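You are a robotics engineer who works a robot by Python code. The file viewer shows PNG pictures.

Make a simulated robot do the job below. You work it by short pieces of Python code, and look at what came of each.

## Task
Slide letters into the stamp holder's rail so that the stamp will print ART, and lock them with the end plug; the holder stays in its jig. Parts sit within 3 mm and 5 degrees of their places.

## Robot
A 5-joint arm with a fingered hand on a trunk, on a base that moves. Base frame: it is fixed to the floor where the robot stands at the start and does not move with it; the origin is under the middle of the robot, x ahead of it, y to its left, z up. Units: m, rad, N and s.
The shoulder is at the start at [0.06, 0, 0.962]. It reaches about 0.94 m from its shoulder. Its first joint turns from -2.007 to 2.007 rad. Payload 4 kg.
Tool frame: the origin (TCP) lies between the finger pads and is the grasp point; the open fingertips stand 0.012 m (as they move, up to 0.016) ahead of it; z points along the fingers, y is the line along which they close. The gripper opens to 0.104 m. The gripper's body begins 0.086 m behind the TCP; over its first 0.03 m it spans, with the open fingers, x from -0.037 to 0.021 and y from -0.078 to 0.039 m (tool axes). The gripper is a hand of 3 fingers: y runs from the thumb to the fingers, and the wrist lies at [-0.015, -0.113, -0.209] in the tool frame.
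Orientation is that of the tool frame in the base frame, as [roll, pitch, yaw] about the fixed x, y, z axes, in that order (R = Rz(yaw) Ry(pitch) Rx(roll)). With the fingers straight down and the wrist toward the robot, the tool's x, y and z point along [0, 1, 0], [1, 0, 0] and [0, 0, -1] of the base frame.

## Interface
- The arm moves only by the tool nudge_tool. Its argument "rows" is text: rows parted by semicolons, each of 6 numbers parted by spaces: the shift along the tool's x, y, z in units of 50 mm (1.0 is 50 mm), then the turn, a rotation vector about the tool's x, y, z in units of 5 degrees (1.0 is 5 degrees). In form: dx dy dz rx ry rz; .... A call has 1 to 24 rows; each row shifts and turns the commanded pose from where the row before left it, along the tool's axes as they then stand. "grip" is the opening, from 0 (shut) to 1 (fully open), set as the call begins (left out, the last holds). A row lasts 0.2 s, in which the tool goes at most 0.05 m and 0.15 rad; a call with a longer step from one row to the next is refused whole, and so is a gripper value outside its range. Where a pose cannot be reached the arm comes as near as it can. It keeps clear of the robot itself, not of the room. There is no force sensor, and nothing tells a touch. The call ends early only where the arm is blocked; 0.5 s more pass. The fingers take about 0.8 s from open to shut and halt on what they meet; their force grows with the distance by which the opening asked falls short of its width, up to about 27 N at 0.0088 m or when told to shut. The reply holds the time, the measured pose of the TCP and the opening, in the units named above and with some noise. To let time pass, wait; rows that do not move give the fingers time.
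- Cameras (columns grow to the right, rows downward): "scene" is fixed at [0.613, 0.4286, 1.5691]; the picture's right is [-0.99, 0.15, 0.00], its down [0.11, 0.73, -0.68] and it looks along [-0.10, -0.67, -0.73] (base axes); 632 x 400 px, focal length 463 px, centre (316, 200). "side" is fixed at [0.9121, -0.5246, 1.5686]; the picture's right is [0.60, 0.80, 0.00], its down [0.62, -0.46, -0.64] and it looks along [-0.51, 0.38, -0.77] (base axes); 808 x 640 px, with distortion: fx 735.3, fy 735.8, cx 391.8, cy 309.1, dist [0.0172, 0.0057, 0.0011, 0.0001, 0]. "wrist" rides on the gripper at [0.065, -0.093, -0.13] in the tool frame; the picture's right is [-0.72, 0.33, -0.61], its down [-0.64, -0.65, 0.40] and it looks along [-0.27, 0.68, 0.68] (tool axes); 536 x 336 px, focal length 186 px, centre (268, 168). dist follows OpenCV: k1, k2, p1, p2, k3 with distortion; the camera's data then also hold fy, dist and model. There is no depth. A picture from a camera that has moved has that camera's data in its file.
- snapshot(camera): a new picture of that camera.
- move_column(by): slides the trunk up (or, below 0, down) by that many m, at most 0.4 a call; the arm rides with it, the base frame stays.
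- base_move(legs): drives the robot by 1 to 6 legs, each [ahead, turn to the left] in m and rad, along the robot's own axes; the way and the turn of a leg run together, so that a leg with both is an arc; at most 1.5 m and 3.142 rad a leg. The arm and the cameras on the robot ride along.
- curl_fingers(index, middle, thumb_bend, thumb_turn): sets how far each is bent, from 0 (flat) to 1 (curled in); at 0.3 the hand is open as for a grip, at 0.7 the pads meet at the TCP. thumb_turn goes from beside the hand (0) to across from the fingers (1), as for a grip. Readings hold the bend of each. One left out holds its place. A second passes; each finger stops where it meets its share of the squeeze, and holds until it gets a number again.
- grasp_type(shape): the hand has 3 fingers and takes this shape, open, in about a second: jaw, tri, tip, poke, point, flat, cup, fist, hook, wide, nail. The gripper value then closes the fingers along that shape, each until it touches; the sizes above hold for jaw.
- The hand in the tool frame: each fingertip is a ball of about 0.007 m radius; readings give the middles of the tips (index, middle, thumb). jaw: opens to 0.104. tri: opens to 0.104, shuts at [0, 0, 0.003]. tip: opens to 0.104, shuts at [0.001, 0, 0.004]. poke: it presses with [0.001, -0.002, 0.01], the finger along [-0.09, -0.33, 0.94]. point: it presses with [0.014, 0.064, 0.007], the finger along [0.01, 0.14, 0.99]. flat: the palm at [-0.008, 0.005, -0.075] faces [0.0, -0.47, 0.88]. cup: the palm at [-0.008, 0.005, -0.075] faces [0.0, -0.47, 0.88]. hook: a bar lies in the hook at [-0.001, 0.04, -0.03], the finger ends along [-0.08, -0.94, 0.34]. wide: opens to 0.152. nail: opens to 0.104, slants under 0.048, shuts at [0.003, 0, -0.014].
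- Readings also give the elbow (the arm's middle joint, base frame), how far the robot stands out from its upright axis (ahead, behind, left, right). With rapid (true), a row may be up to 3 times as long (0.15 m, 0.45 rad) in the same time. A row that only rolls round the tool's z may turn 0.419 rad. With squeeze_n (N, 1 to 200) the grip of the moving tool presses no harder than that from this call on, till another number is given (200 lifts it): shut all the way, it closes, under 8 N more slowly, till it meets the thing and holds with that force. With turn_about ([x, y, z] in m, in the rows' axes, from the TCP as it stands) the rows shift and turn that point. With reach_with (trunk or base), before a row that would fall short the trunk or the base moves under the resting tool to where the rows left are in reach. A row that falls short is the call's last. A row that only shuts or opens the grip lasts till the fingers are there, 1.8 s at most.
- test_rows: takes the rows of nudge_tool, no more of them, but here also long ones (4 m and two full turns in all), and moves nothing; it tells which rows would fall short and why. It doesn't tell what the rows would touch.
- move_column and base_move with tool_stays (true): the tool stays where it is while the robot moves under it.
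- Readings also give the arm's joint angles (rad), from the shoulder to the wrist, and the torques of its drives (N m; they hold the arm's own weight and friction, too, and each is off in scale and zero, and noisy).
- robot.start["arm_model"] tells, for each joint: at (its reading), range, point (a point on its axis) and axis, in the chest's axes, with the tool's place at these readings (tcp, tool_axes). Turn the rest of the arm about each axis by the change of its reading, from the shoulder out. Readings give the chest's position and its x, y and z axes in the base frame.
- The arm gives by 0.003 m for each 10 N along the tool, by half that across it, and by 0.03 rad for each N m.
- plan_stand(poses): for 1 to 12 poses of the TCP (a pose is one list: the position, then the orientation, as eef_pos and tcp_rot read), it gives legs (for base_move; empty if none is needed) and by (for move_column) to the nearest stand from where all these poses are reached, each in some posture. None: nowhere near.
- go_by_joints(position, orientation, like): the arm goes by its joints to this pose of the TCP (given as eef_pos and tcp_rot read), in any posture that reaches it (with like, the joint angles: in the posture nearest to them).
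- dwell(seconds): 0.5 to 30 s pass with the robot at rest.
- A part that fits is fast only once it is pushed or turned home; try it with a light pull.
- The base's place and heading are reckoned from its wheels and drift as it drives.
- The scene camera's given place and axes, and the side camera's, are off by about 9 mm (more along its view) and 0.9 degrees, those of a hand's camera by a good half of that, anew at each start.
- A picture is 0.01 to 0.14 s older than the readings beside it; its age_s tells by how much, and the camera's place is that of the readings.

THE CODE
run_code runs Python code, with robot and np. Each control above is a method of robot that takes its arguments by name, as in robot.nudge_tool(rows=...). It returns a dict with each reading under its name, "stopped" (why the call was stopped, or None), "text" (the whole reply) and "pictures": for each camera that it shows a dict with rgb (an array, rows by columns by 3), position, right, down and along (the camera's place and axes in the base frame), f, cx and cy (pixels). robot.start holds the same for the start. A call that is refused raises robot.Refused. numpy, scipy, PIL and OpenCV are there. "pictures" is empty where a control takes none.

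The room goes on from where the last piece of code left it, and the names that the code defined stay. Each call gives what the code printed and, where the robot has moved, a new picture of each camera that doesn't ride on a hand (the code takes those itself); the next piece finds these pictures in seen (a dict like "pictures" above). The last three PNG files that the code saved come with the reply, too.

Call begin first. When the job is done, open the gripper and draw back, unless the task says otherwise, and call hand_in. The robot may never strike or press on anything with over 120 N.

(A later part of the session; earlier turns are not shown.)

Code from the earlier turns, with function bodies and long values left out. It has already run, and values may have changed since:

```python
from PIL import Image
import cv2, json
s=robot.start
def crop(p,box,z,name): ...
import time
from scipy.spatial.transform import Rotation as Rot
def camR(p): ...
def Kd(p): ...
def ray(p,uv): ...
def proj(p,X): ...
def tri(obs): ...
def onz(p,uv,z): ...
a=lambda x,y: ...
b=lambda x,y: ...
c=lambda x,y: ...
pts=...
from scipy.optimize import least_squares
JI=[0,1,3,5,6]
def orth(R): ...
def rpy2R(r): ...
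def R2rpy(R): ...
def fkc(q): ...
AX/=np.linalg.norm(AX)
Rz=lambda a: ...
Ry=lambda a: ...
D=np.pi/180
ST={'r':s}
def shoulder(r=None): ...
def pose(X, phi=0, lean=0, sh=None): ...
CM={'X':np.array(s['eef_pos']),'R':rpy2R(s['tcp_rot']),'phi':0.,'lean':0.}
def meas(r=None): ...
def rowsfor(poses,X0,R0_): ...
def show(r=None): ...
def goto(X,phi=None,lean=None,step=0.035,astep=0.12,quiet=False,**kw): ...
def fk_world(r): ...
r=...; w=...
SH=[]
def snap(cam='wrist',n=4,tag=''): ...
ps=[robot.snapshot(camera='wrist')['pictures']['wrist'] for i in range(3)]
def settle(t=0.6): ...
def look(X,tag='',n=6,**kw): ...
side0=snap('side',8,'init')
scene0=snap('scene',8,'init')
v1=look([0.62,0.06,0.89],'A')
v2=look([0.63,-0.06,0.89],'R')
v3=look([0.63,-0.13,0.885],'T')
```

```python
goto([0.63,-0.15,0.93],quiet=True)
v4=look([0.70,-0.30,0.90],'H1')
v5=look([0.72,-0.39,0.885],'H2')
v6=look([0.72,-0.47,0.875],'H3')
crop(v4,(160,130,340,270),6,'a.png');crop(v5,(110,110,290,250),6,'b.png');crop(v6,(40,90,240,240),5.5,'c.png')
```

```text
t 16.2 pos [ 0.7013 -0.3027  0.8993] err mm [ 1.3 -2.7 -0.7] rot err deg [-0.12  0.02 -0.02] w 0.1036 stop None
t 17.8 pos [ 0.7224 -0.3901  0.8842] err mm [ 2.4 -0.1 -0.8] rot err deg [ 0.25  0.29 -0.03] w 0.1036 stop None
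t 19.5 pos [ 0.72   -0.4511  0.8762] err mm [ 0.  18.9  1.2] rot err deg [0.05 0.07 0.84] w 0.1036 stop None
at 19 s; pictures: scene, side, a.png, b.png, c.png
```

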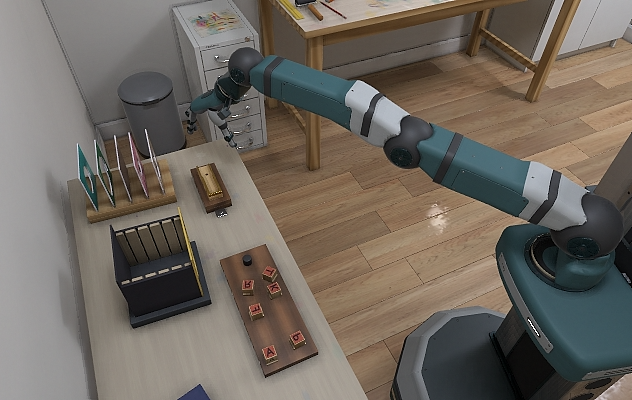

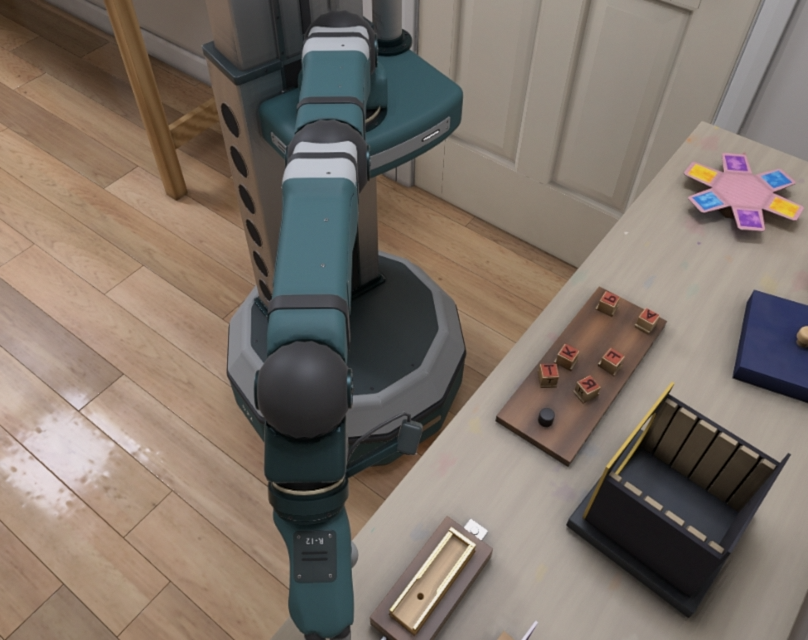

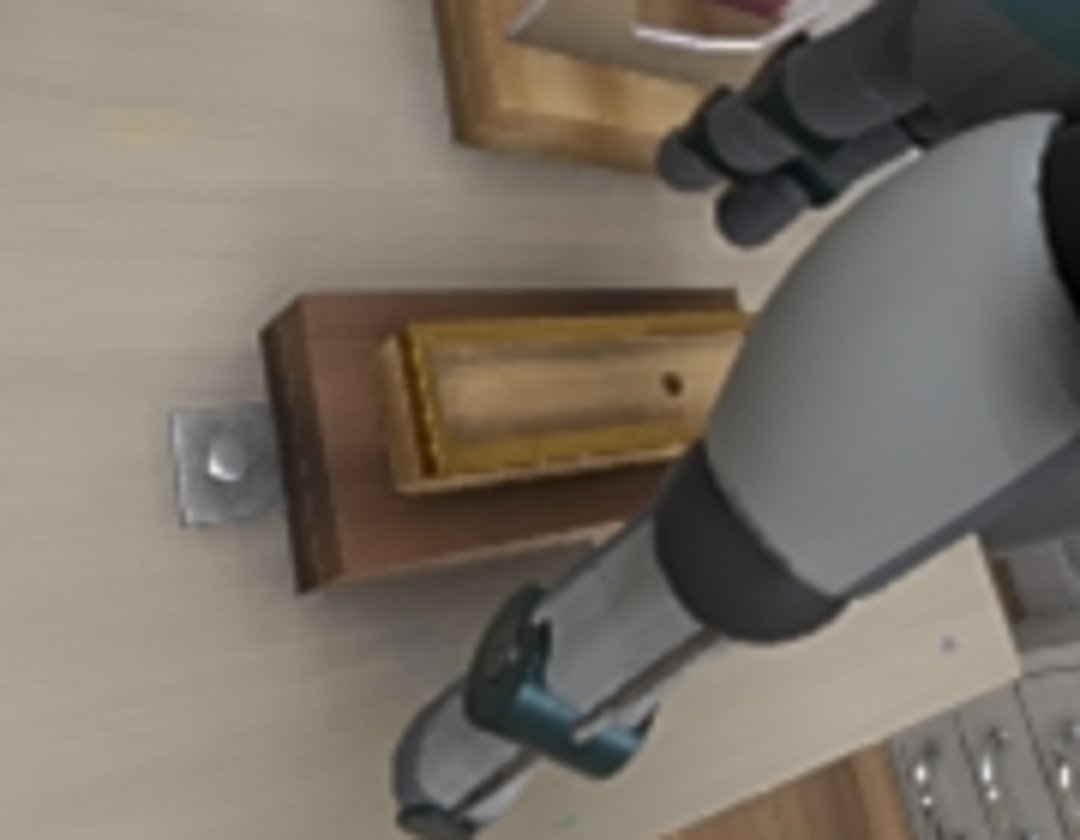

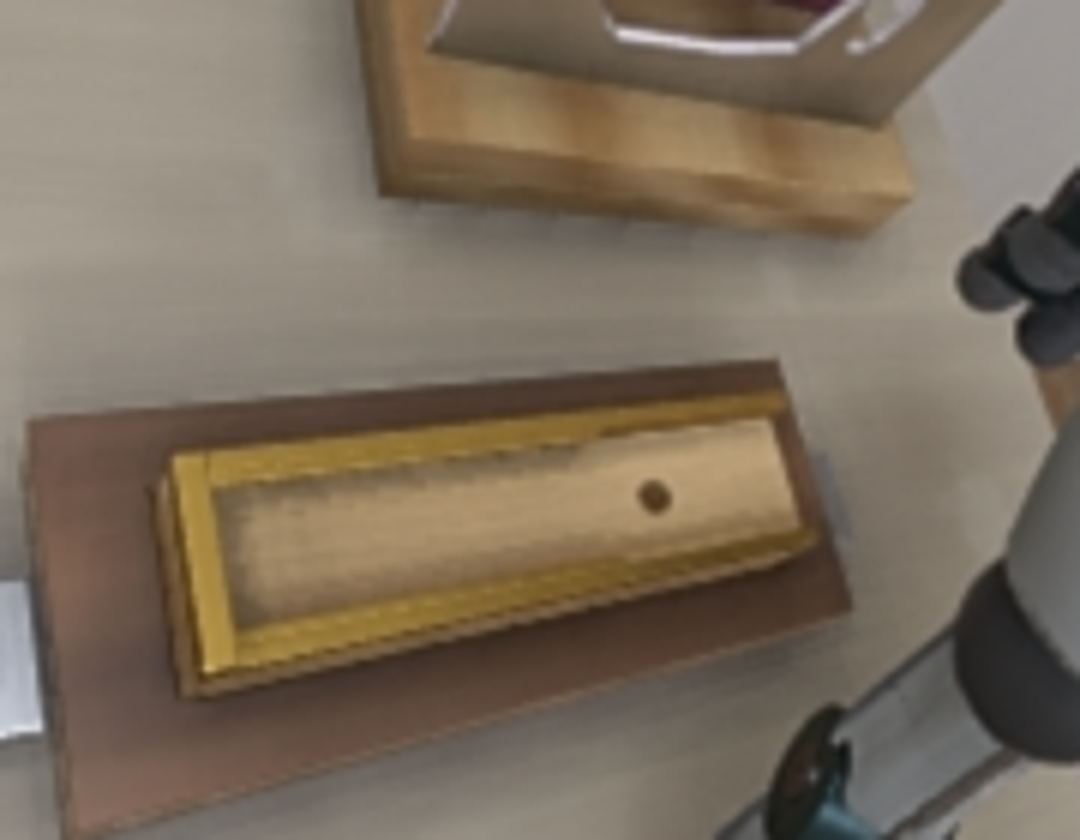

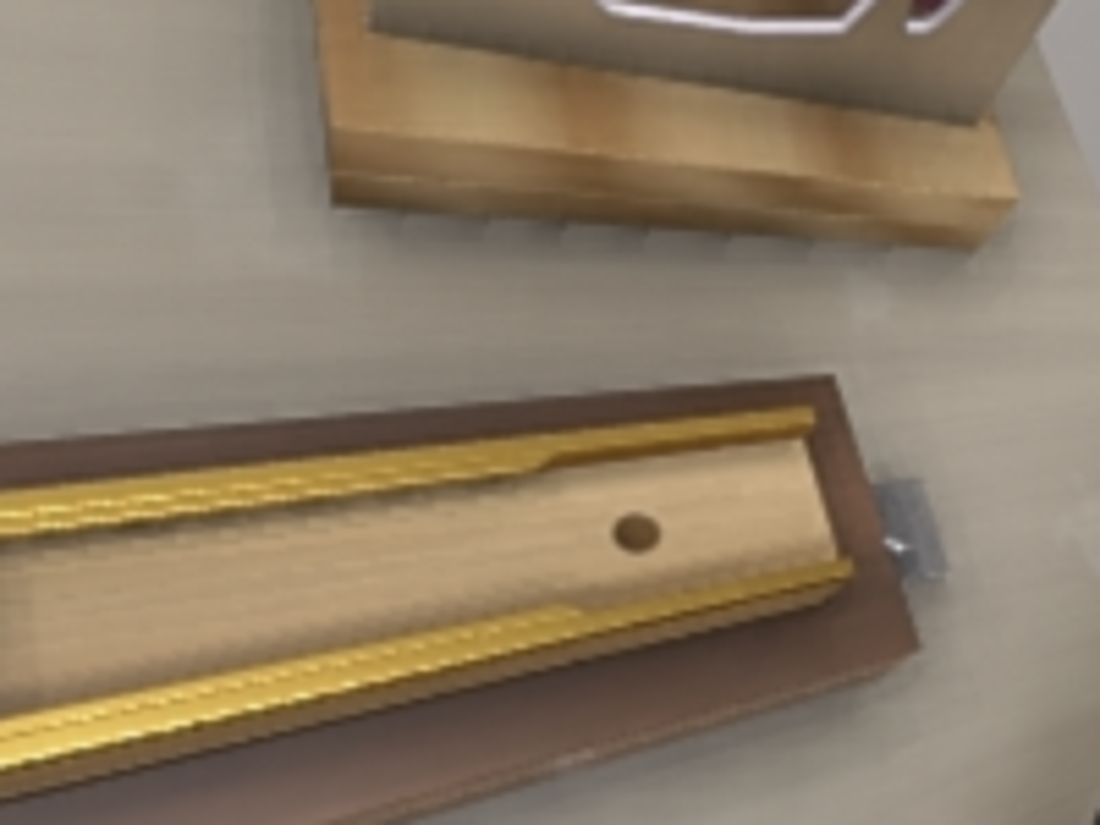

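```python
print(ST['r']['text'])
r=robot.test_rows(rows="0 0 0 0 0 0"); print(r['text'])
X,R=meas(); print(X+ (R@np.array(ST['r']['fingertips']).T).T)
r=goto([0.70,-0.42,0.92]); print(r['text'])
```

```text
time_s: 19.5
eef_pos: [0.72, -0.4511, 0.8762]
tcp_rot: [-3.14, 0.0, 0.948]
gripper_width: 0.1036
shape: jaw
bend: [0.3, 0.3, 0.3, 0.97]
fingertips: [[0.0052, 0.0577, 0.003], [-0.0107, 0.0597, 0.0047], [-0.0004, -0.0589, 0.0019]]
joint angles: [0.618, 1.279, 0.0, 0.22, 0.0, 0.998, 0.002]
joint torques: [0.3, -23.61, 0.0, -8.52, 0.05, -0.67, 0.04]
elbow: [0.3322, -0.1971, 1.0215]
trunk travel left (down, up): [-0.475, 0.515]
robot x, y, heading: [0.0012, -0.0016, 0.0]
stands out: [0.783, 0.286, 0.326, 0.512]
chest position: [-0.0002, -0.0001, 0.9615]
chest axes: [[1.0, 0.0, -0.0001], [0.0, 1.0, 0.0001], [0.0001, -0.0001, 1.0]]
every row is in reach
fingertips at the last pose, as now bent (base frame): [[0.771, -0.481, 0.874], [0.762, -0.495, 0.873], [0.673, -0.418, 0.875]]
[[ 0.7699 -0.4805  0.8731]
 [ 0.7622 -0.4946  0.8714]
 [ 0.6719 -0.4171  0.8744]]
t 20.5 pos [ 0.699  -0.4021  0.9216] err mm [-1.  17.9  1.6] rot err deg [ 0.17 -0.16  0.88] w 0.1036 stop None
time_s: 20.5
eef_pos: [0.699, -0.4021, 0.9216]
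tcp_rot: [3.141, -0.004, 0.986]
gripper_width: 0.1036
shape: jaw
bend: [0.3, 0.3, 0.3, 0.97]
fingertips: [[0.0052, 0.0577, 0.003], [-0.0107, 0.0597, 0.0047], [-0.0004, -0.0589, 0.0019]]
joint angles: [0.581, 0.883, 0.0, 0.845, 0.0, 0.766, 0.005]
joint torques: [0.46, -21.59, 0.12, -8.68, 0.05, -0.65, 0.05]
elbow: [0.3011, -0.1522, 1.1498]
joints allow a turn about the tool's z of: [0.0, 0.0]
trunk travel left (down, up): [-0.475, 0.515]
robot x, y, heading: [0.0012, -0.0016, 0.0]
stands out: [0.763, 0.286, 0.326, 0.461]
chest position: [0.0004, -0.0005, 0.9635]
chest axes: [[1.0, 0.0, -0.0002], [0.0, 1.0, 0.0002], [0.0002, -0.0002, 1.0]]
at 21 s; pictures: scene, side
```

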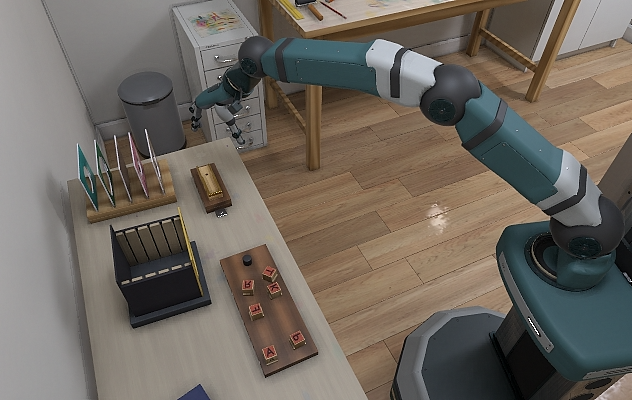

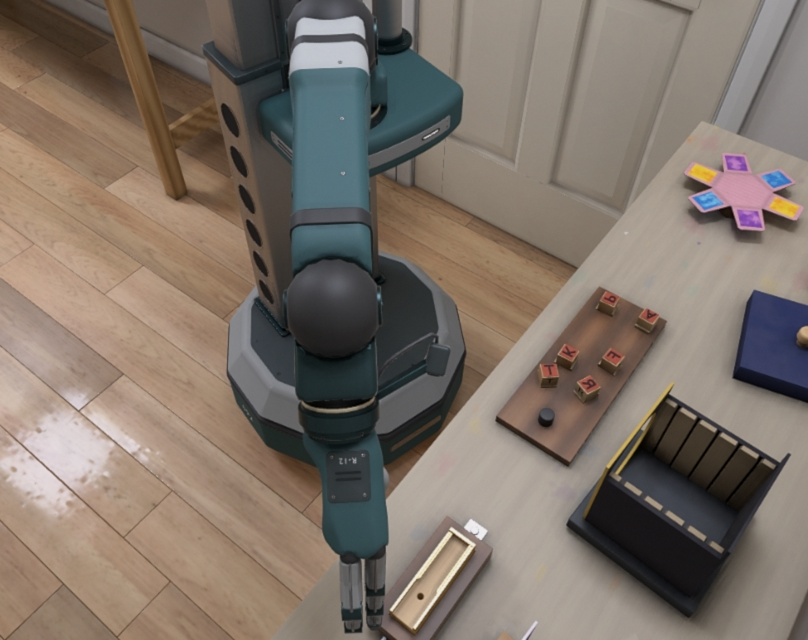

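```python
import re,ast
rng=np.random.default_rng(0)
def getcmd(n=8):
    tips=np.array(ST['r']['fingertips']); A=[];B=[]
    for i in range(n):
        d=rng.normal(size=3); d=d/np.linalg.norm(d)*(rng.uniform(0.8,1.5) if i%2 else rng.uniform(0,0.003))
        t=robot.test_rows(rows=' '.join('%.5f'%v for v in d/0.05)+' 0 0 0')['text']
        m=re.search(r'\(base frame\): (\[\[.*\]\])',t)
        A.append(tips+d);B.append(np.array(ast.literal_eval(m.group(1))))
    A=np.vstack(A);B=np.vstack(B);ca,cb=A.mean(0),B.mean(0)
    R=Rot.align_vectors(B-cb,A-ca)[0].as_matrix(); X=cb-R@ca
    return X,R,np.abs(A@R.T+X-B).max()
def decomp(R):
    a=R@AX; # roll axis in world
    hz=np.hypot(a[0],a[1]); psi=np.arctan2(a[1],a[0]); return psi,np.arctan2(hz,-a[2])-np.arcsin(AX[1])
def sync(n=8,quiet=False):
    X,R,e=getcmd(n)
    if not quiet: print('sync: dX mm',np.round((X-CM['X'])*1e3,2),'dR',np.round(Rot.from_matrix(R@CM['R'].T).as_rotvec()/D,2),'res',round(e,4))
    CM['X']=X;CM['R']=R
t0=time.time()
sync();show();sync();print(time.time()-t0)
settle();show();sync()
```

```text
sync: dX mm [-0.42 17.65  2.16] dR [ 0.1  -0.02  0.99] res 0.001
t 20.5 pos [ 0.699  -0.4021  0.9216] err mm [-0.6  0.3 -0.6] rot err deg [ 0.07 -0.13 -0.11] w 0.1036 stop None
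sync: dX mm [ 0.21  0.12 -0.05] dR [-0.01  0.01 -0.02] res 0.0013
4.241969347000122
t 21.1 pos [ 0.6989 -0.4021  0.9217] err mm [-0.9  0.1 -0.4] rot err deg [ 0.04 -0.11 -0.14] w 0.1036 stop None
sync: dX mm [-0.1  -0.1  -0.08] dR [0.01 0.02 0.02] res 0.0011
at 21 s; pictures: scene, side
```

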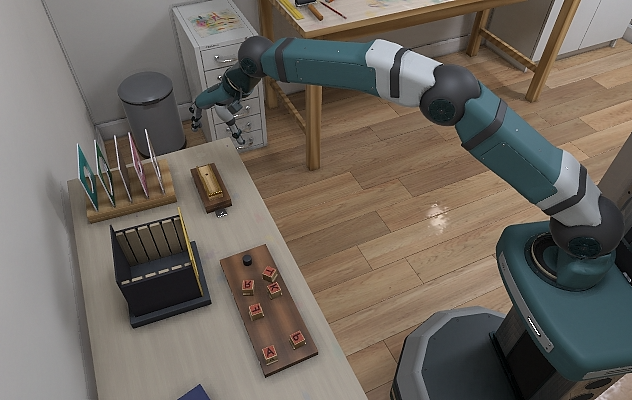

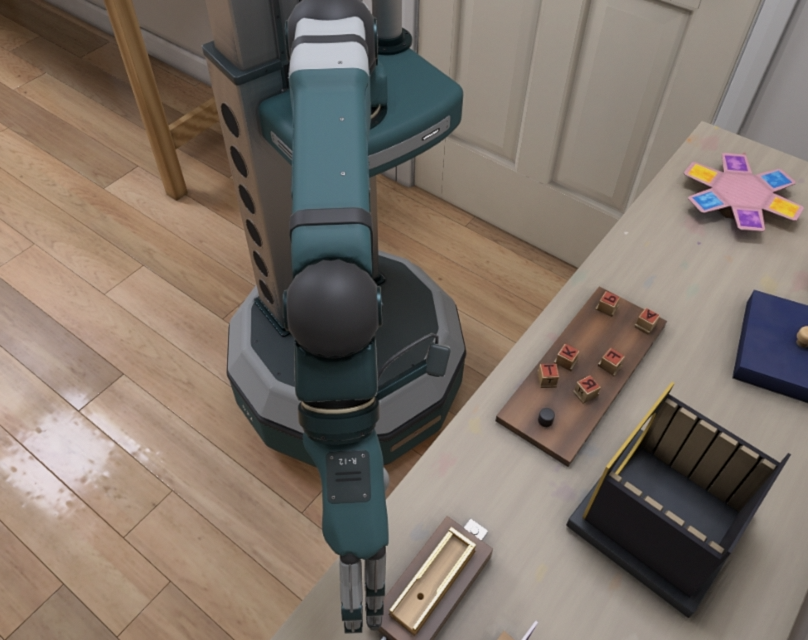

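```python
from scipy import ndimage as ndi
def samp(img,uv):
    return ndi.map_coordinates(img,[uv[...,1],uv[...,0]],order=1,mode='nearest')
def up(p,z=4):
    im=p['img'] if 'img' in p else p['rgb'].astype(np.float32)
    return im
def redness(im): return (im[...,0]-im[...,1])/(im[...,0]+im[...,1]+30)
def quads(p,thr=0.24,minA=25):
    im=up(p); rd=redness(im); m=(rd>thr)&(im[...,0]>110)
    m2=ndi.binary_closing(m,iterations=2)
    lab,n=ndi.label(m2); out=[]
    for i in range(1,n+1):
        ys,xs=np.nonzero((lab==i)&m)
        if len(xs)<minA: continue
        h=cv2.convexHull(np.c_[xs,ys].astype(np.float32))
        ap=cv2.approxPolyN(h,4).reshape(-1,2) if hasattr(cv2,'approxPolyN') else cv2.boxPoints(cv2.minAreaRect(h))
        if len(ap)!=4: continue
        q=ap.astype(float); ok=True
        for it in range(3):
            L=[];cc=q.mean(0)
            for k in range(4):
                a_,b_=q[k],q[(k+1)%4]; t=(b_-a_)/np.linalg.norm(b_-a_); nn=np.array([t[1],-t[0]])
                if nn@(a_-cc)<0: nn=-nn
                ss=np.linspace(.15,.85,15); ds=np.arange(-1.5,2.01,0.1)
                pts=a_+ss[:,None,None]*(b_-a_)+ds[None,:,None]*nn
                pr=samp(ndi.gaussian_filter(rd,0.5),pts); g=-np.gradient(pr,axis=1); g=np.clip(g-0.4*g.max(1,keepdims=True),0,None)+1e-9
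                d=(g*ds).sum(1)/g.sum(1); e=a_+ss[:,None]*(b_-a_)+d[:,None]*nn
                vx,vy,x0,y0=cv2.fitLine(e.astype(np.float32),cv2.DIST_HUBER,0,.01,.01).ravel()
                L.append(np.array([vy,-vx,vx*y0-vy*x0],float))
            q=np.array([(lambda v:v[:2]/v[2])(np.cross(L[k-1],L[k])) for k in range(4)])
        out.append(q)
    return out
LET0={'A':[0.6367,0.0885],'P':[0.5884,0.0686],'F':[0.6543,0.005],'K':[0.6176,-0.0336],'R':[0.6649,-0.0477],'T':[0.6229,-0.0709]}
for p in SH[:6]:
    p['Q']={}
    for q in quads(p):
        W=np.array([onz(p,u,0.843) for u in q]); cc=W.mean(0)
        k=min(LET0,key=lambda k:np.linalg.norm(cc[:2]-LET0[k]))
        if np.linalg.norm(cc[:2]-LET0[k])>0.025: continue
        sd=np.linalg.norm(W-np.roll(W,1,0),axis=1)
        print(p['id'],p['cam'],k,cc,np.round(sd*1e3,1)); p['Q'][k]=q
def drawq(p,box,z,name,polys):
    im=Image.fromarray(p['rgb']).crop(box); im=np.array(im.resize((int(im.width*z),int(im.height*z)),Image.BICUBIC))
    for q in polys:
        cv2.polylines(im,[(((np.array(q)+.5-box[:2])*z-.5)*16).astype(np.int32)],len(q)>2,(0,255,0),1,cv2.LINE_AA,4)
    if name: Image.fromarray(im).save(name)
    return im
drawq(v3,(100,110,260,240),7,'a.png',v3['Q'].values());drawq(side0,(480,270,680,480),5,'b.png',side0['Q'].values());
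```

```text
0 side P [0.5839 0.0707 0.843 ] [15.9 16.8 15.8 20. ]
0 side A [0.6335 0.0892 0.843 ] [17.3 16.2 17.3 17. ]
0 side K [ 0.6133 -0.0338  0.843 ] [18.4 16.3 19.  15.9]
0 side F [0.6507 0.0048 0.843 ] [15.1 15.9 20.  16.5]
0 side T [ 0.6186 -0.0721  0.843 ] [16.2 17.3 16.9 15.8]
0 side R [ 0.661  -0.0491  0.843 ] [16.8 16.2 16.2 17.8]
1 scene T [ 0.6281 -0.0704  0.843 ] [17.  14.8 17.6 15.2]
2 wrist A [0.6349 0.0857 0.843 ] [17.  15.5 16.  15.5]
2 wrist F [0.6529 0.0057 0.843 ] [18.4 15.8 14.1 15.9]
2 wrist P [0.5873 0.0667 0.843 ] [15.2 16.1 15.8 16.1]
2 wrist K [ 0.617  -0.0325  0.843 ] [14.  15.5 14.9 14.6]
2 wrist T [ 0.6234 -0.0693  0.843 ] [15.5 14.8 14.7 16.9]
3 wrist A [0.6337 0.0914 0.843 ] [16.4 15.3 15.7 15.2]
3 wrist P [0.5879 0.0728 0.843 ] [15.3 16.7 16.  15.8]
3 wrist R [ 0.6607 -0.0368  0.843 ] [24.5 14.8  4.9 26.3]
3 wrist K [ 0.6165 -0.0233  0.843 ] [15.1 15.2 15.3 13.6]
3 wrist T [ 0.6234 -0.0594  0.843 ] [15.4 14.7 18.3 16.2]
4 wrist A [0.6359 0.0825 0.843 ] [16.2 16.1 16.8 16. ]
4 wrist F [0.654  0.0043 0.843 ] [17.9 15.7 17.7 15.6]
4 wrist P [0.5898 0.0642 0.843 ] [16.1 16.3 16.6 16.2]
4 wrist R [ 0.6631 -0.0459  0.843 ] [13.8 15.3 15.6 14.6]
4 wrist P [0.5923 0.0654 0.843 ] [5.7 5.6 1.4 7.2]
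4 wrist K [ 0.6188 -0.0335  0.843 ] [15.7 15.9 15.6 16.8]
4 wrist T [ 0.6264 -0.0694  0.843 ] [ 8.3 17.9 20.1 16.3]
5 wrist F [ 0.6516 -0.0025  0.843 ] [18.8 16.  17.7 15.8]
5 wrist R [ 0.6622 -0.0522  0.843 ] [17.  15.5 18.8 15.3]
5 wrist K [ 0.6167 -0.0395  0.843 ] [16.  15.8 16.  15.8]
5 wrist T [ 0.6221 -0.0744  0.843 ] [16.2 15.9 16.4 15.4]
at 21 s; pictures: a.png, b.png
```

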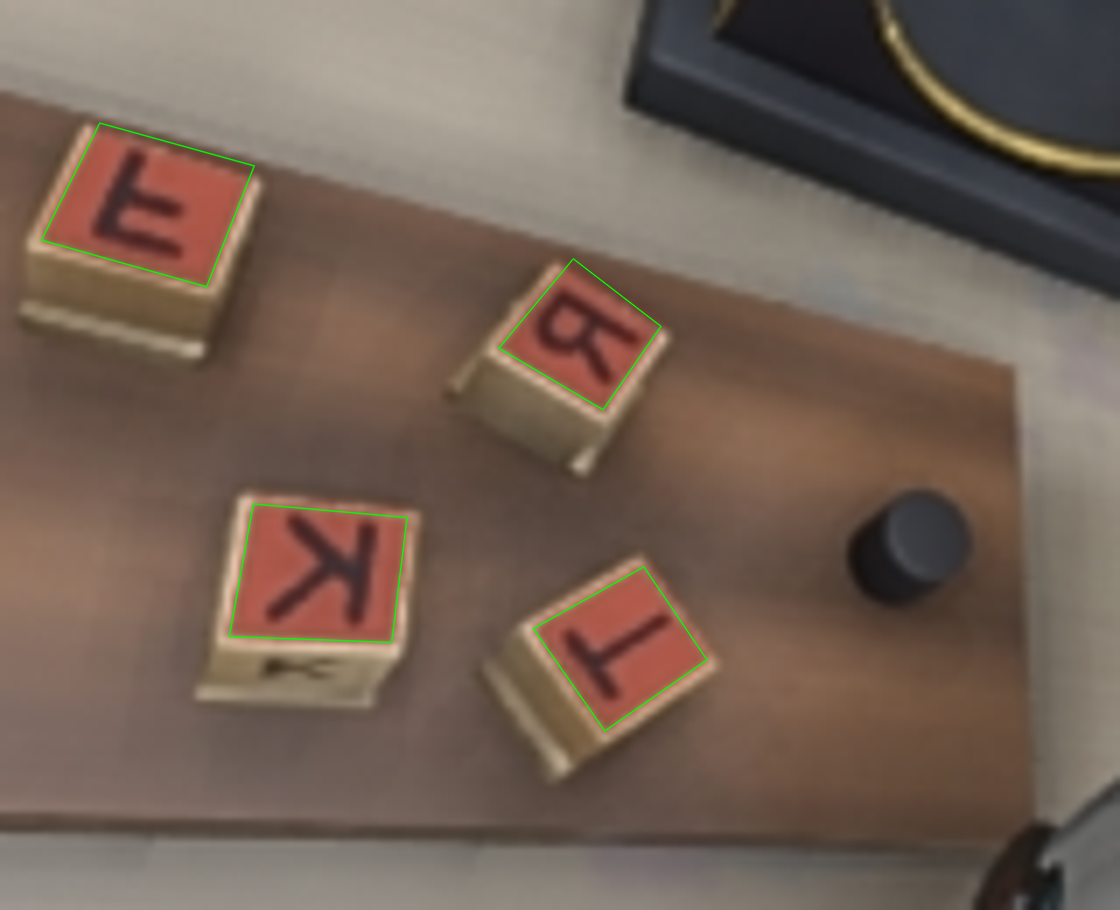

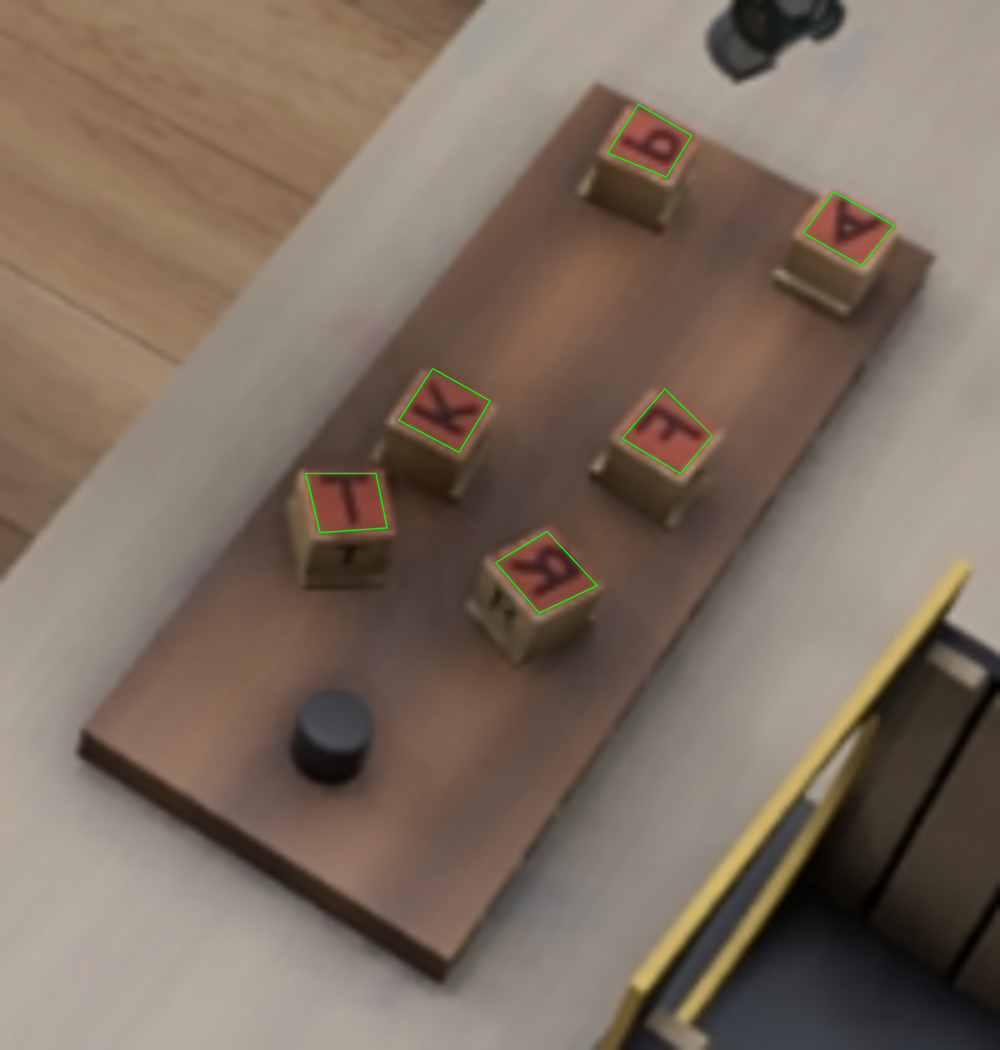

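```python
goto([0.58,-0.25,0.95],quiet=True)
cal=[]
for X,ph,le in [([0.60,-0.14,0.90],0,0),([0.58,-0.12,0.91],25,0),([0.60,-0.14,0.91],-25,0),([0.60,-0.10,0.90],0,25),([0.56,-0.12,0.91],0,-22),
                ([0.56,-0.04,0.91],30,-15),([0.60,-0.04,0.91],-35,-15),([0.62,-0.02,0.90],-25,20),([0.60,-0.02,0.91],25,20),([0.60,0.02,0.885],0,0),([0.54,-0.02,0.885],0,0),([0.55,-0.08,0.96],0,0)]:
    cal.append(look(X,'cal',phi=ph*D,lean=le*D))
def sheet(ps,name,z=1,cols=3):
    ims=[cv2.resize(p['rgb'] if isinstance(p,dict) else p,None,fx=z,fy=z,interpolation=cv2.INTER_CUBIC) for p in ps]
    h=max(i.shape[0] for i in ims);w=max(i.shape[1] for i in ims)
    ims=[np.pad(i,((0,h-i.shape[0]),(0,w-i.shape[1]),(0,0))) for i in ims]
    while len(ims)%cols: ims.append(np.zeros_like(ims[0]))
    Image.fromarray(np.vstack([np.hstack(ims[i:i+cols]) for i in range(0,len(ims),cols)])).save(name)
sheet(cal,'a.png'); sync()
```

```text
t 24.8 pos [ 0.6011 -0.1398  0.9022] err mm [1.1 0.2 2.2] rot err deg [-0.07  0.17  0.04] w 0.1036 stop None
t 26.6 pos [ 0.5815 -0.1208  0.9103] err mm [ 1.5 -0.8  0.3] rot err deg [ 0.02 -0.15 -0.04] w 0.1036 stop None
t 29.2 pos [ 0.599  -0.1416  0.909 ] err mm [-1.  -1.6 -1. ] rot err deg [-0.18  0.15  0.01] w 0.1036 stop None
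t 31.2 pos [ 0.6001 -0.1009  0.8986] err mm [ 0.1 -0.9 -1.4] rot err deg [ 0.08 -0.15 -0.26] w 0.1036 stop None
t 33.8 pos [ 0.5601 -0.1201  0.9085] err mm [ 0.1 -0.1 -1.5] rot err deg [ 0.11  0.19 -0.01] w 0.1036 stop None
t 35.8 pos [ 0.5601 -0.0386  0.9077] err mm [ 0.1  1.4 -2.3] rot err deg [-0.06  0.14  0.03] w 0.1036 stop None
t 39.0 pos [ 0.5994 -0.0403  0.9094] err mm [-0.6 -0.3 -0.6] rot err deg [ 0.08  0.27 -0.08] w 0.1036 stop None
t 41.2 pos [ 0.6202 -0.0195  0.8995] err mm [ 0.2  0.5 -0.5] rot err deg [ 0.05  0.1  -0.06] w 0.1036 stop None
t 43.8 pos [ 0.6006 -0.0198  0.9098] err mm [ 0.6  0.2 -0.2] rot err deg [-0.04 -0.23  0.  ] w 0.1036 stop None
t 46.0 pos [0.5995 0.0192 0.8841] err mm [-0.5 -0.8 -0.9] rot err deg [-0.06 -0.03 -0.13] w 0.1036 stop None
t 47.7 pos [ 0.5381 -0.0184  0.8842] err mm [-1.9  1.6 -0.8] rot err deg [ 0.17  0.02 -0.12] w 0.1036 stop None
t 49.5 pos [ 0.5483 -0.0798  0.959 ] err mm [-1.7  0.2 -1. ] rot err deg [ 0.13  0.07 -0.22] w 0.1036 stop None
sync: dX mm [-0.11 -0.31 -0.03] dR [-0.   -0.04 -0.04] res 0.0012
at 50 s; pictures: scene, side, a.png
```

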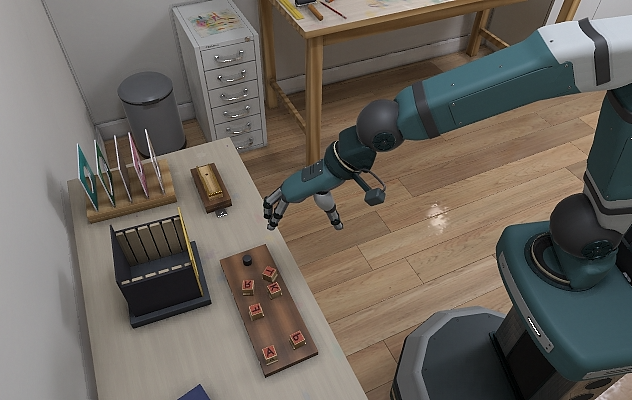

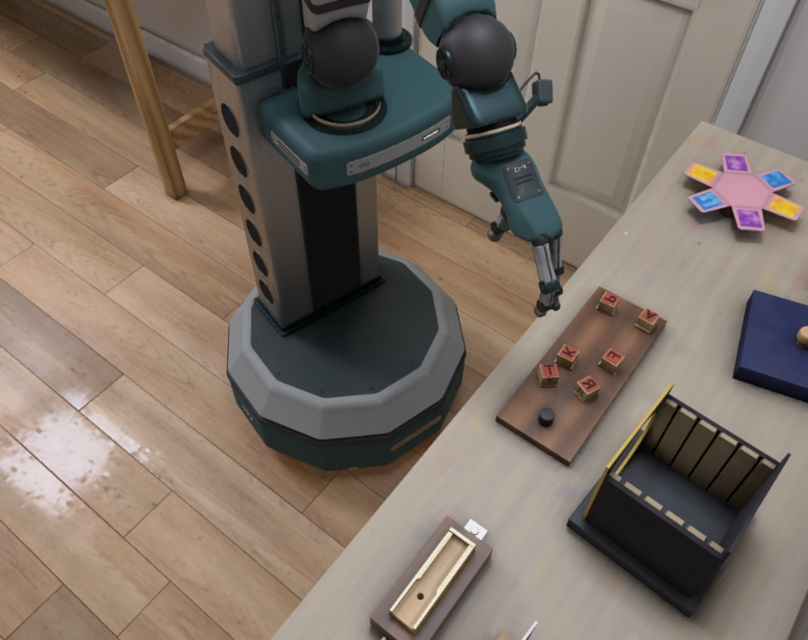

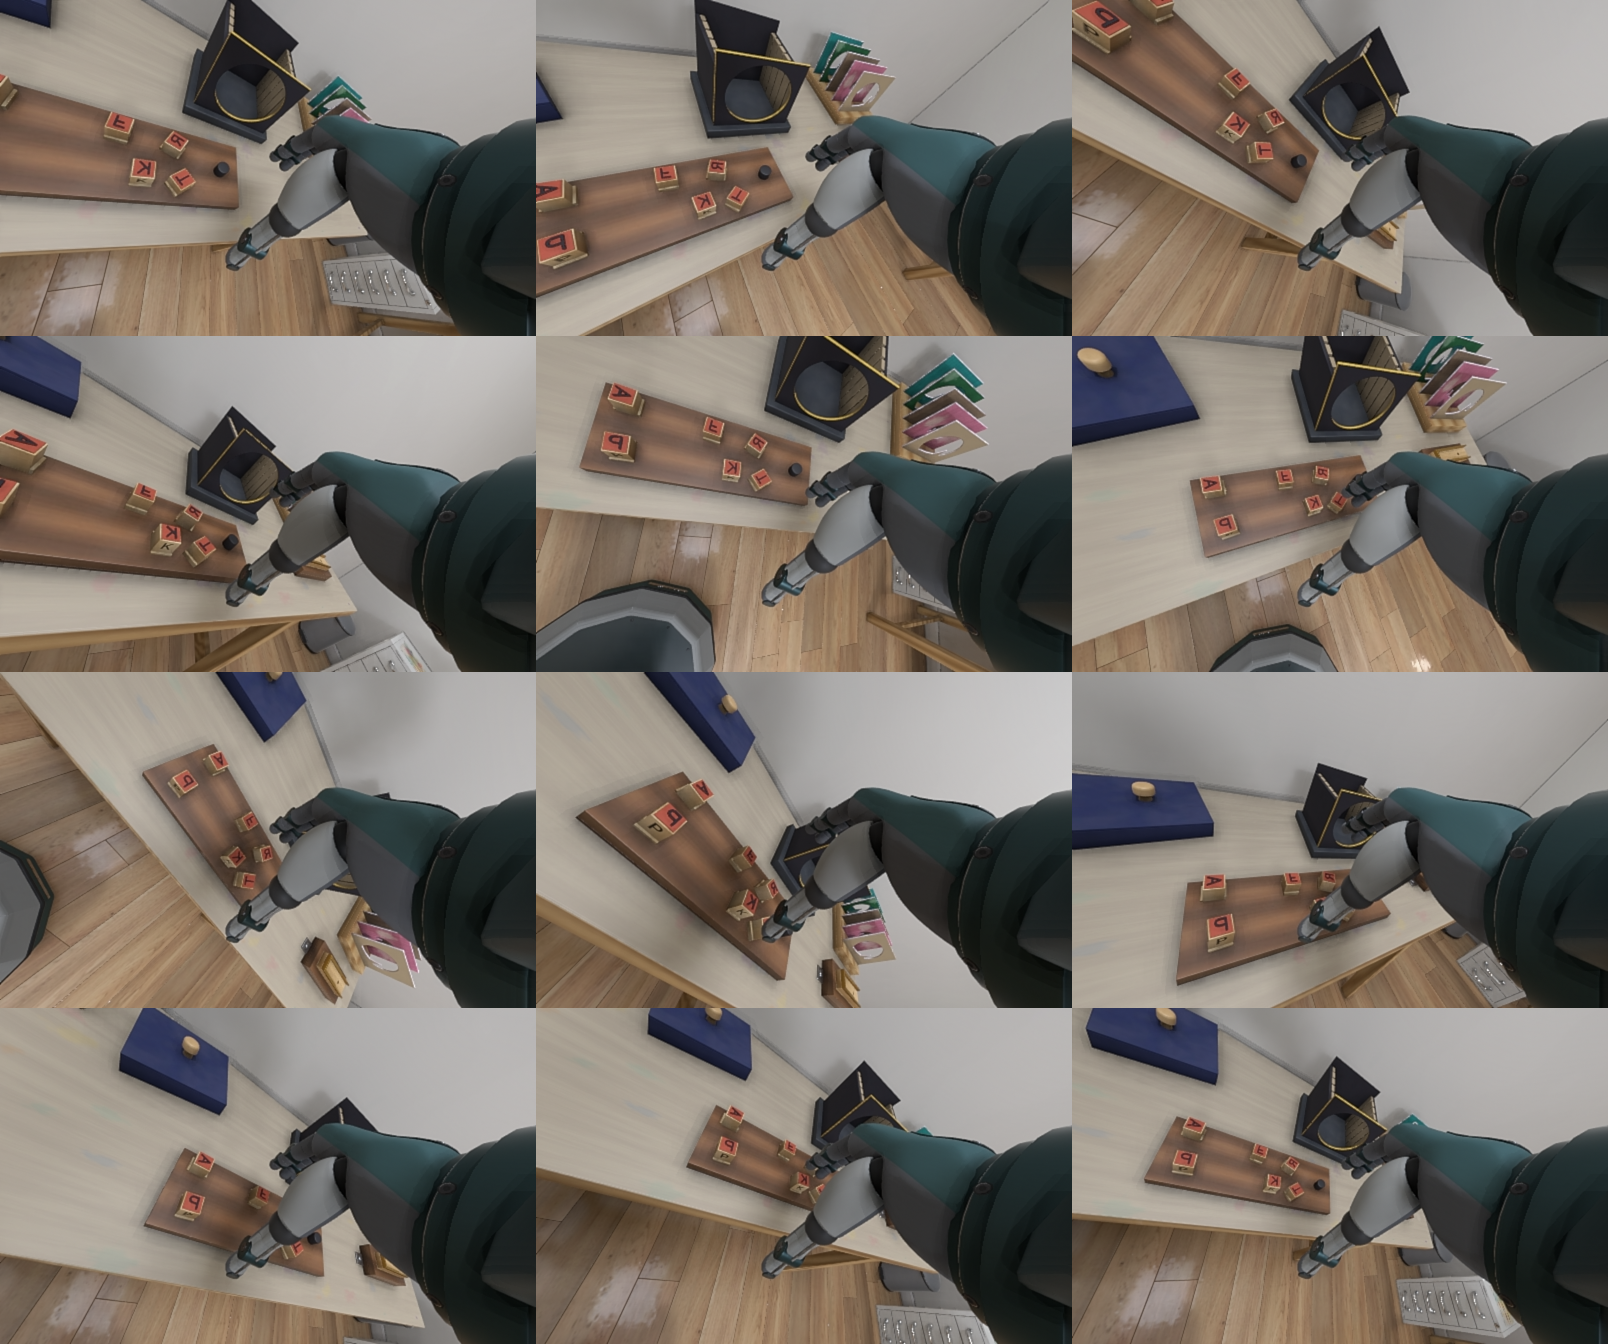

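```python
WV=[p for p in SH if p['cam']=='wrist']
tc=[];Rc=[]
for p in WV[1:]:
    X,R=meas(p['r']); tc.append(R.T@(p['position']-X)); Rc.append(camR(p)@R)
TC=np.mean(tc,0);RC=orth(np.mean(Rc,0)); print(TC,np.std(tc,0),RC)
CAL={'wrist':np.zeros(6),'side':np.zeros(6),'scene':np.zeros(6)}
def toolpose(p):
    # tool pose from the picture's own camera data
    R=camR(p).T@RC; return p['position']-R@TC,R
def cc(p,cal=None,dv=None):
    # calibrated copy
    e=(cal or CAL)[p['cam']]; q=dict(p)
    Rw=camR(p); pos=np.array(p['position'],float)
    if p['cam']=='wrist':
        X,R=toolpose(p); dv=p.get('dv') if dv is None else dv
        if dv is not None: X=X+dv[:3]; R=Rot.from_rotvec(dv[3:]).as_matrix()@R
        pos=X+R@(TC+e[:3]); Rw=Rot.from_rotvec(e[3:]).as_matrix()@RC@R.T
    else:
        pos=pos+e[:3]; Rw=Rot.from_rotvec(e[3:]).as_matrix()@Rw
    q['position']=pos;q['right'],q['down'],q['along']=Rw; return q
BV=[p for p in SH if p['tag'] in('init','high','A','R','T','cal')]
for p in BV:
    p['L']={}
    for q in quads(p,thr=0.2 if p['cam']=='scene' else 0.24):
        W=np.array([onz(p,u,0.843) for u in q]); c0=W.mean(0)
        k=min(LET0,key=lambda k:np.linalg.norm(c0[:2]-LET0[k]))
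        sd=np.linalg.norm(W-np.roll(W,1,0),axis=1)
        if np.linalg.norm(c0[:2]-LET0[k])>0.02 or sd.min()<0.012 or sd.max()>0.021: continue
        p['L'][k]=proj(p,c0)[0]
for k in LET0: scene0['L'][k]=np.array(pts[k][1])-.5
LM={k:np.r_[v,0.843] for k,v in LET0.items()}
def BA(views,sig=0.3,sp=0.0008,sr=0.0015,verbose=True):
    keys=list(LM); wv=[p for p in views if p['cam']=='wrist']
    x0=np.r_[CAL['wrist'],CAL['side'],CAL['scene'],np.ravel([LM[k] for k in keys]),np.ravel([p.get('dv',np.zeros(6)) for p in wv])]
    def unpack(x):
        return {'wrist':x[:6],'side':x[6:12],'scene':x[12:18]},dict(zip(keys,x[18:18+3*len(keys)].reshape(-1,3))),dict(zip([p['id'] for p in wv],x[18+3*len(keys):].reshape(-1,6)))
    def f(x,parts=False):
        cal,lm,dv=unpack(x); out=[];pp={}
        for p in views:
            ks=[k for k in p['L'] if k in lm]
            if not ks: continue
            e=proj(cc(p,cal,dv.get(p['id'])),[lm[k] for k in ks])-np.array([p['L'][k] for k in ks]); out.append(e.ravel()/sig); pp[p['id']]=dict(zip(ks,np.round(np.linalg.norm(e,axis=1),2).tolist()))
        if parts: return pp
        out+=[cal['wrist']/np.r_[[.004]*3,[.008]*3],cal['side']/np.r_[[.009]*3,[.015]*3],cal['scene']/np.r_[[.009]*3,[.015]*3]]
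        out+=[v/np.r_[[sp]*3,[sr]*3] for v in dv.values()]
        zs=np.array([lm[k][2] for k in LET0 if k in lm]); out.append((zs-zs.mean())/0.0001)
        return np.concatenate(out)
    so=least_squares(f,x0,loss='soft_l1',f_scale=2,x_scale=1e-3,max_nfev=25)
    cal,lm,dv=unpack(so.x); CAL.update(cal);LM.update(lm)
    for p in wv: p['dv']=dv[p['id']]
    sd=np.sqrt(np.diag(np.linalg.inv(so.jac.T@so.jac)))
    if verbose:
        for k,v in CAL.items(): print(k,np.round(v[:3]*1e3,2),np.round(v[3:]/D,2))
        print('sd',np.round(sd[:3]*1e3,2),np.round(sd[3:6]/D,2))
        for k in LM: print(k,LM[k])
        for i,e in f(so.x,True).items(): print(i,e)
BA(BV,sig=0.5)
```

```text
[ 0.064  -0.0938 -0.1303] [0.0009 0.0008 0.0006] [[-0.7191  0.3263 -0.6135]
 [-0.6409 -0.6527  0.404 ]
 [-0.2686  0.6837  0.6785]]
wrist [ -1.61 -10.57  -6.01] [ 0.07 -0.23 -0.45]
side [ 1.85 -2.85  0.8 ] [0.4  0.24 0.44]
scene [-3.44 10.06  7.33] [-0.26 -0.34 -0.13]
sd [0.94 1.04 1.13] [0.19 0.18 0.18]
A [0.6328 0.0866 0.8347]
P [0.5829 0.0673 0.8348]
F [0.6511 0.0022 0.8347]
K [ 0.6133 -0.0377  0.8347]
R [ 0.6612 -0.0519  0.8347]
T [ 0.6192 -0.0759  0.8347]
0 {'P': 0.15, 'A': 0.04, 'K': 0.25, 'F': 0.33, 'T': 0.13, 'R': 0.26}
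1 {'T': 0.52, 'F': 0.33, 'A': 0.11, 'P': 0.41, 'K': 0.14, 'R': 0.22}
2 {'A': 0.04, 'F': 0.18, 'P': 0.31, 'K': 0.37, 'T': 0.06}
3 {'A': 0.09, 'P': 0.32, 'K': 0.42, 'T': 0.54}
4 {'A': 0.24, 'F': 0.4, 'P': 0.04, 'R': 0.13, 'K': 0.34}
5 {'F': 0.17, 'R': 0.87, 'K': 0.46, 'T': 0.68}
9 {'F': 0.08, 'K': 0.18, 'T': 0.16}
10 {'R': 0.56, 'F': 0.5, 'A': 2.0, 'T': 0.06, 'K': 0.13, 'P': 0.87}
11 {'P': 0.39, 'F': 0.72, 'R': 0.17, 'K': 0.25, 'T': 0.25}
12 {'A': 0.43, 'R': 0.38, 'K': 0.79, 'T': 0.25}
13 {'A': 0.09, 'F': 0.21, 'P': 0.32, 'R': 0.28, 'K': 0.18, 'T': 0.13}
14 {'R': 0.33, 'F': 0.04, 'A': 0.26, 'T': 0.38, 'K': 0.1, 'P': 0.06}
15 {'A': 0.14, 'P': 0.18, 'F': 0.35, 'R': 0.29, 'K': 0.34, 'T': 0.2}
16 {'A': 0.39, 'P': 0.5, 'R': 0.23}
17 {'F': 0.05, 'A': 0.24, 'P': 0.22}
18 {'A': 0.32, 'F': 0.14, 'P': 0.22}
19 {'A': 0.06, 'P': 0.07, 'F': 0.49}
20 {'A': 0.21, 'F': 0.14, 'P': 0.39, 'R': 0.55, 'K': 0.38, 'T': 0.58}
at 50 s; pictures: none, as the robot has not moved
```

```python
for p in WV[1:]:
    Xp,Rp=toolpose(p); Xm,Rm=meas(p['r']); Xf,Rf=fk_world(p['r']); Xc,Rc_=p['cm']['X'],p['cm']['R']
    rv=lambda A,B:np.round(Rot.from_matrix(A@B.T).as_rotvec()/D,2)
    print(p['id'],'pic-cmd',np.round((Xp-Xc)*1e3,1),'meas-cmd',np.round((Xm-Xc)*1e3,1),'fk-pic',np.round((Xf-Xp)*1e3,1),'|',rv(Rp,Rc_),rv(Rm,Rp),rv(Rf,Rp), np.round(p.get('dv',np.zeros(6))[:3]*1e3,1))
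```

```text
3 pic-cmd [ 1.7 -1.3  0.8] meas-cmd [ 1.8 -0.6  1.8] fk-pic [-0.8  1.   0.8] | [-0.05  0.31 -0.14] [ 0.03 -0.11  0.11] [ 0.02 -0.02  0.1 ] [-0.2  0.1  0.1]
4 pic-cmd [0.7 1.1 2.3] meas-cmd [ 1.  -0.8  1.3] fk-pic [-0.7 -0.9 -0.1] | [-0.    0.23  0.05] [ 0.03 -0.02 -0.07] [ 0.02 -0.05 -0.02] [-0.6 -0.2 -0.8]
5 pic-cmd [-0.6  1.7  2.3] meas-cmd [0.2 1.6 2.1] fk-pic [ 0.9 -0.5  0.5] | [0.07 0.05 0.11] [-0.12 -0.01 -0.04] [ 0.01 -0.01 -0.08] [0.8 0.6 0.1]
6 pic-cmd [ 2.6 -2.3 -1.3] meas-cmd [ 1.3 -2.7 -0.7] fk-pic [-0.9  0.3  0.6] | [-0.12  0.12 -0.01] [-0.   -0.1  -0.01] [ 0.   -0.11  0.06] [0. 0. 0.]
7 pic-cmd [ 2.7  0.5 -1.5] meas-cmd [ 2.4 -0.1 -0.8] fk-pic [-1.2 -0.1  1.5] | [ 0.23  0.26 -0.06] [0.02 0.03 0.04] [-0.02 -0.04  0.05] [0. 0. 0.]
8 pic-cmd [ 0.8 18.1  1.3] meas-cmd [ 0.  18.9  1.2] fk-pic [-0.1  0.6  0.5] | [ 0.05 -0.04  0.96] [ 0.    0.12 -0.13] [0.05 0.06 0.06] [0. 0. 0.]
9 pic-cmd [0.1 0.1 2.8] meas-cmd [1.1 0.2 2.2] fk-pic [-0.  -0.5 -1.9] | [-0.03  0.03  0.07] [-0.04  0.14 -0.03] [ 0.03  0.21 -0.01] [-0.1 -0.  -0.1]
10 pic-cmd [ 0.8 -0.2 -0.1] meas-cmd [ 1.5 -0.8  0.3] fk-pic [ 0.7 -0.6  0.2] | [-0.01 -0.09 -0.12] [ 0.03 -0.06  0.08] [-0.05 -0.07  0.08] [ 0.3 -0.2  0.3]
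11 pic-cmd [-0.7 -1.9 -0.1] meas-cmd [-1.  -1.6 -1. ] fk-pic [ 0.6 -0.6  0.3] | [-0.19  0.12 -0.08] [0.01 0.03 0.09] [ 0.   -0.06  0.13] [-0.4  0.6  0.2]
12 pic-cmd [-0.2 -1.2 -1.6] meas-cmd [ 0.1 -0.9 -1.4] fk-pic [ 0.5 -0.3  0.7] | [ 0.09 -0.02 -0.28] [-0.01 -0.13  0.02] [-0.   -0.04  0.07] [0.5 0.7 0.2]
13 pic-cmd [ 0.5 -0.3 -1.4] meas-cmd [ 0.1 -0.1 -1.5] fk-pic [-0.3  0.  -0.1] | [0.05 0.12 0.03] [ 0.06  0.06 -0.04] [-0.01  0.05 -0.05] [-0.2  0.5  0.2]
14 pic-cmd [-0.1  0.3 -1.6] meas-cmd [ 0.1  1.4 -2.3] fk-pic [ 0.1 -0.4 -0.2] | [-0.03  0.09 -0.01] [-0.04  0.05  0.04] [0.01 0.04 0.07] [-0.1 -0.3 -0.2]
15 pic-cmd [-1.8  0.5 -0.8] meas-cmd [-0.6 -0.3 -0.6] fk-pic [ 0.8 -0.4  0.8] | [ 0.06  0.11 -0.08] [ 0.02  0.16 -0.  ] [-0.05  0.08  0.09] [ 0.4 -0.8  0.2]
16 pic-cmd [ 0.2 -0.4 -0.6] meas-cmd [ 0.2  0.5 -0.5] fk-pic [0.3 0.5 0.7] | [ 0.06  0.17 -0.  ] [-0.01 -0.06 -0.05] [-0.05 -0.16  0.01] [-0.4  0.2 -0.1]
17 pic-cmd [ 1.6 -0.1  0.1] meas-cmd [ 0.6  0.2 -0.2] fk-pic [-0.5 -0.7  0.2] | [-0.02 -0.09  0.04] [-0.02 -0.14 -0.03] [-0.07 -0.12 -0.07] [-0.5 -0.6 -0.4]
18 pic-cmd [-0.8 -0.1 -1.6] meas-cmd [-0.5 -0.8 -0.9] fk-pic [ 1.  -1.3  1.3] | [ 0.04 -0.03 -0.22] [-0.1  -0.01  0.1 ] [-0.12 -0.08  0.18] [ 0.7 -1.5  0.4]
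19 pic-cmd [-2.8 -0.4 -0.2] meas-cmd [-1.9  1.6 -0.8] fk-pic [ 1.   0.9 -0.8] | [ 0.15  0.   -0.16] [0.03 0.02 0.04] [-0.05 -0.06  0.07] [-0.1  0.8 -0.3]
20 pic-cmd [ 0.2  0.2 -1.4] meas-cmd [-1.7  0.2 -1. ] fk-pic [-1.2  0.   0.1] | [ 0.03  0.02 -0.02] [ 0.1   0.05 -0.2 ] [ 0.04  0.02 -0.08] [-0.8  0.  -0.4]
at 50 s; pictures: none, as the robot has not moved
```

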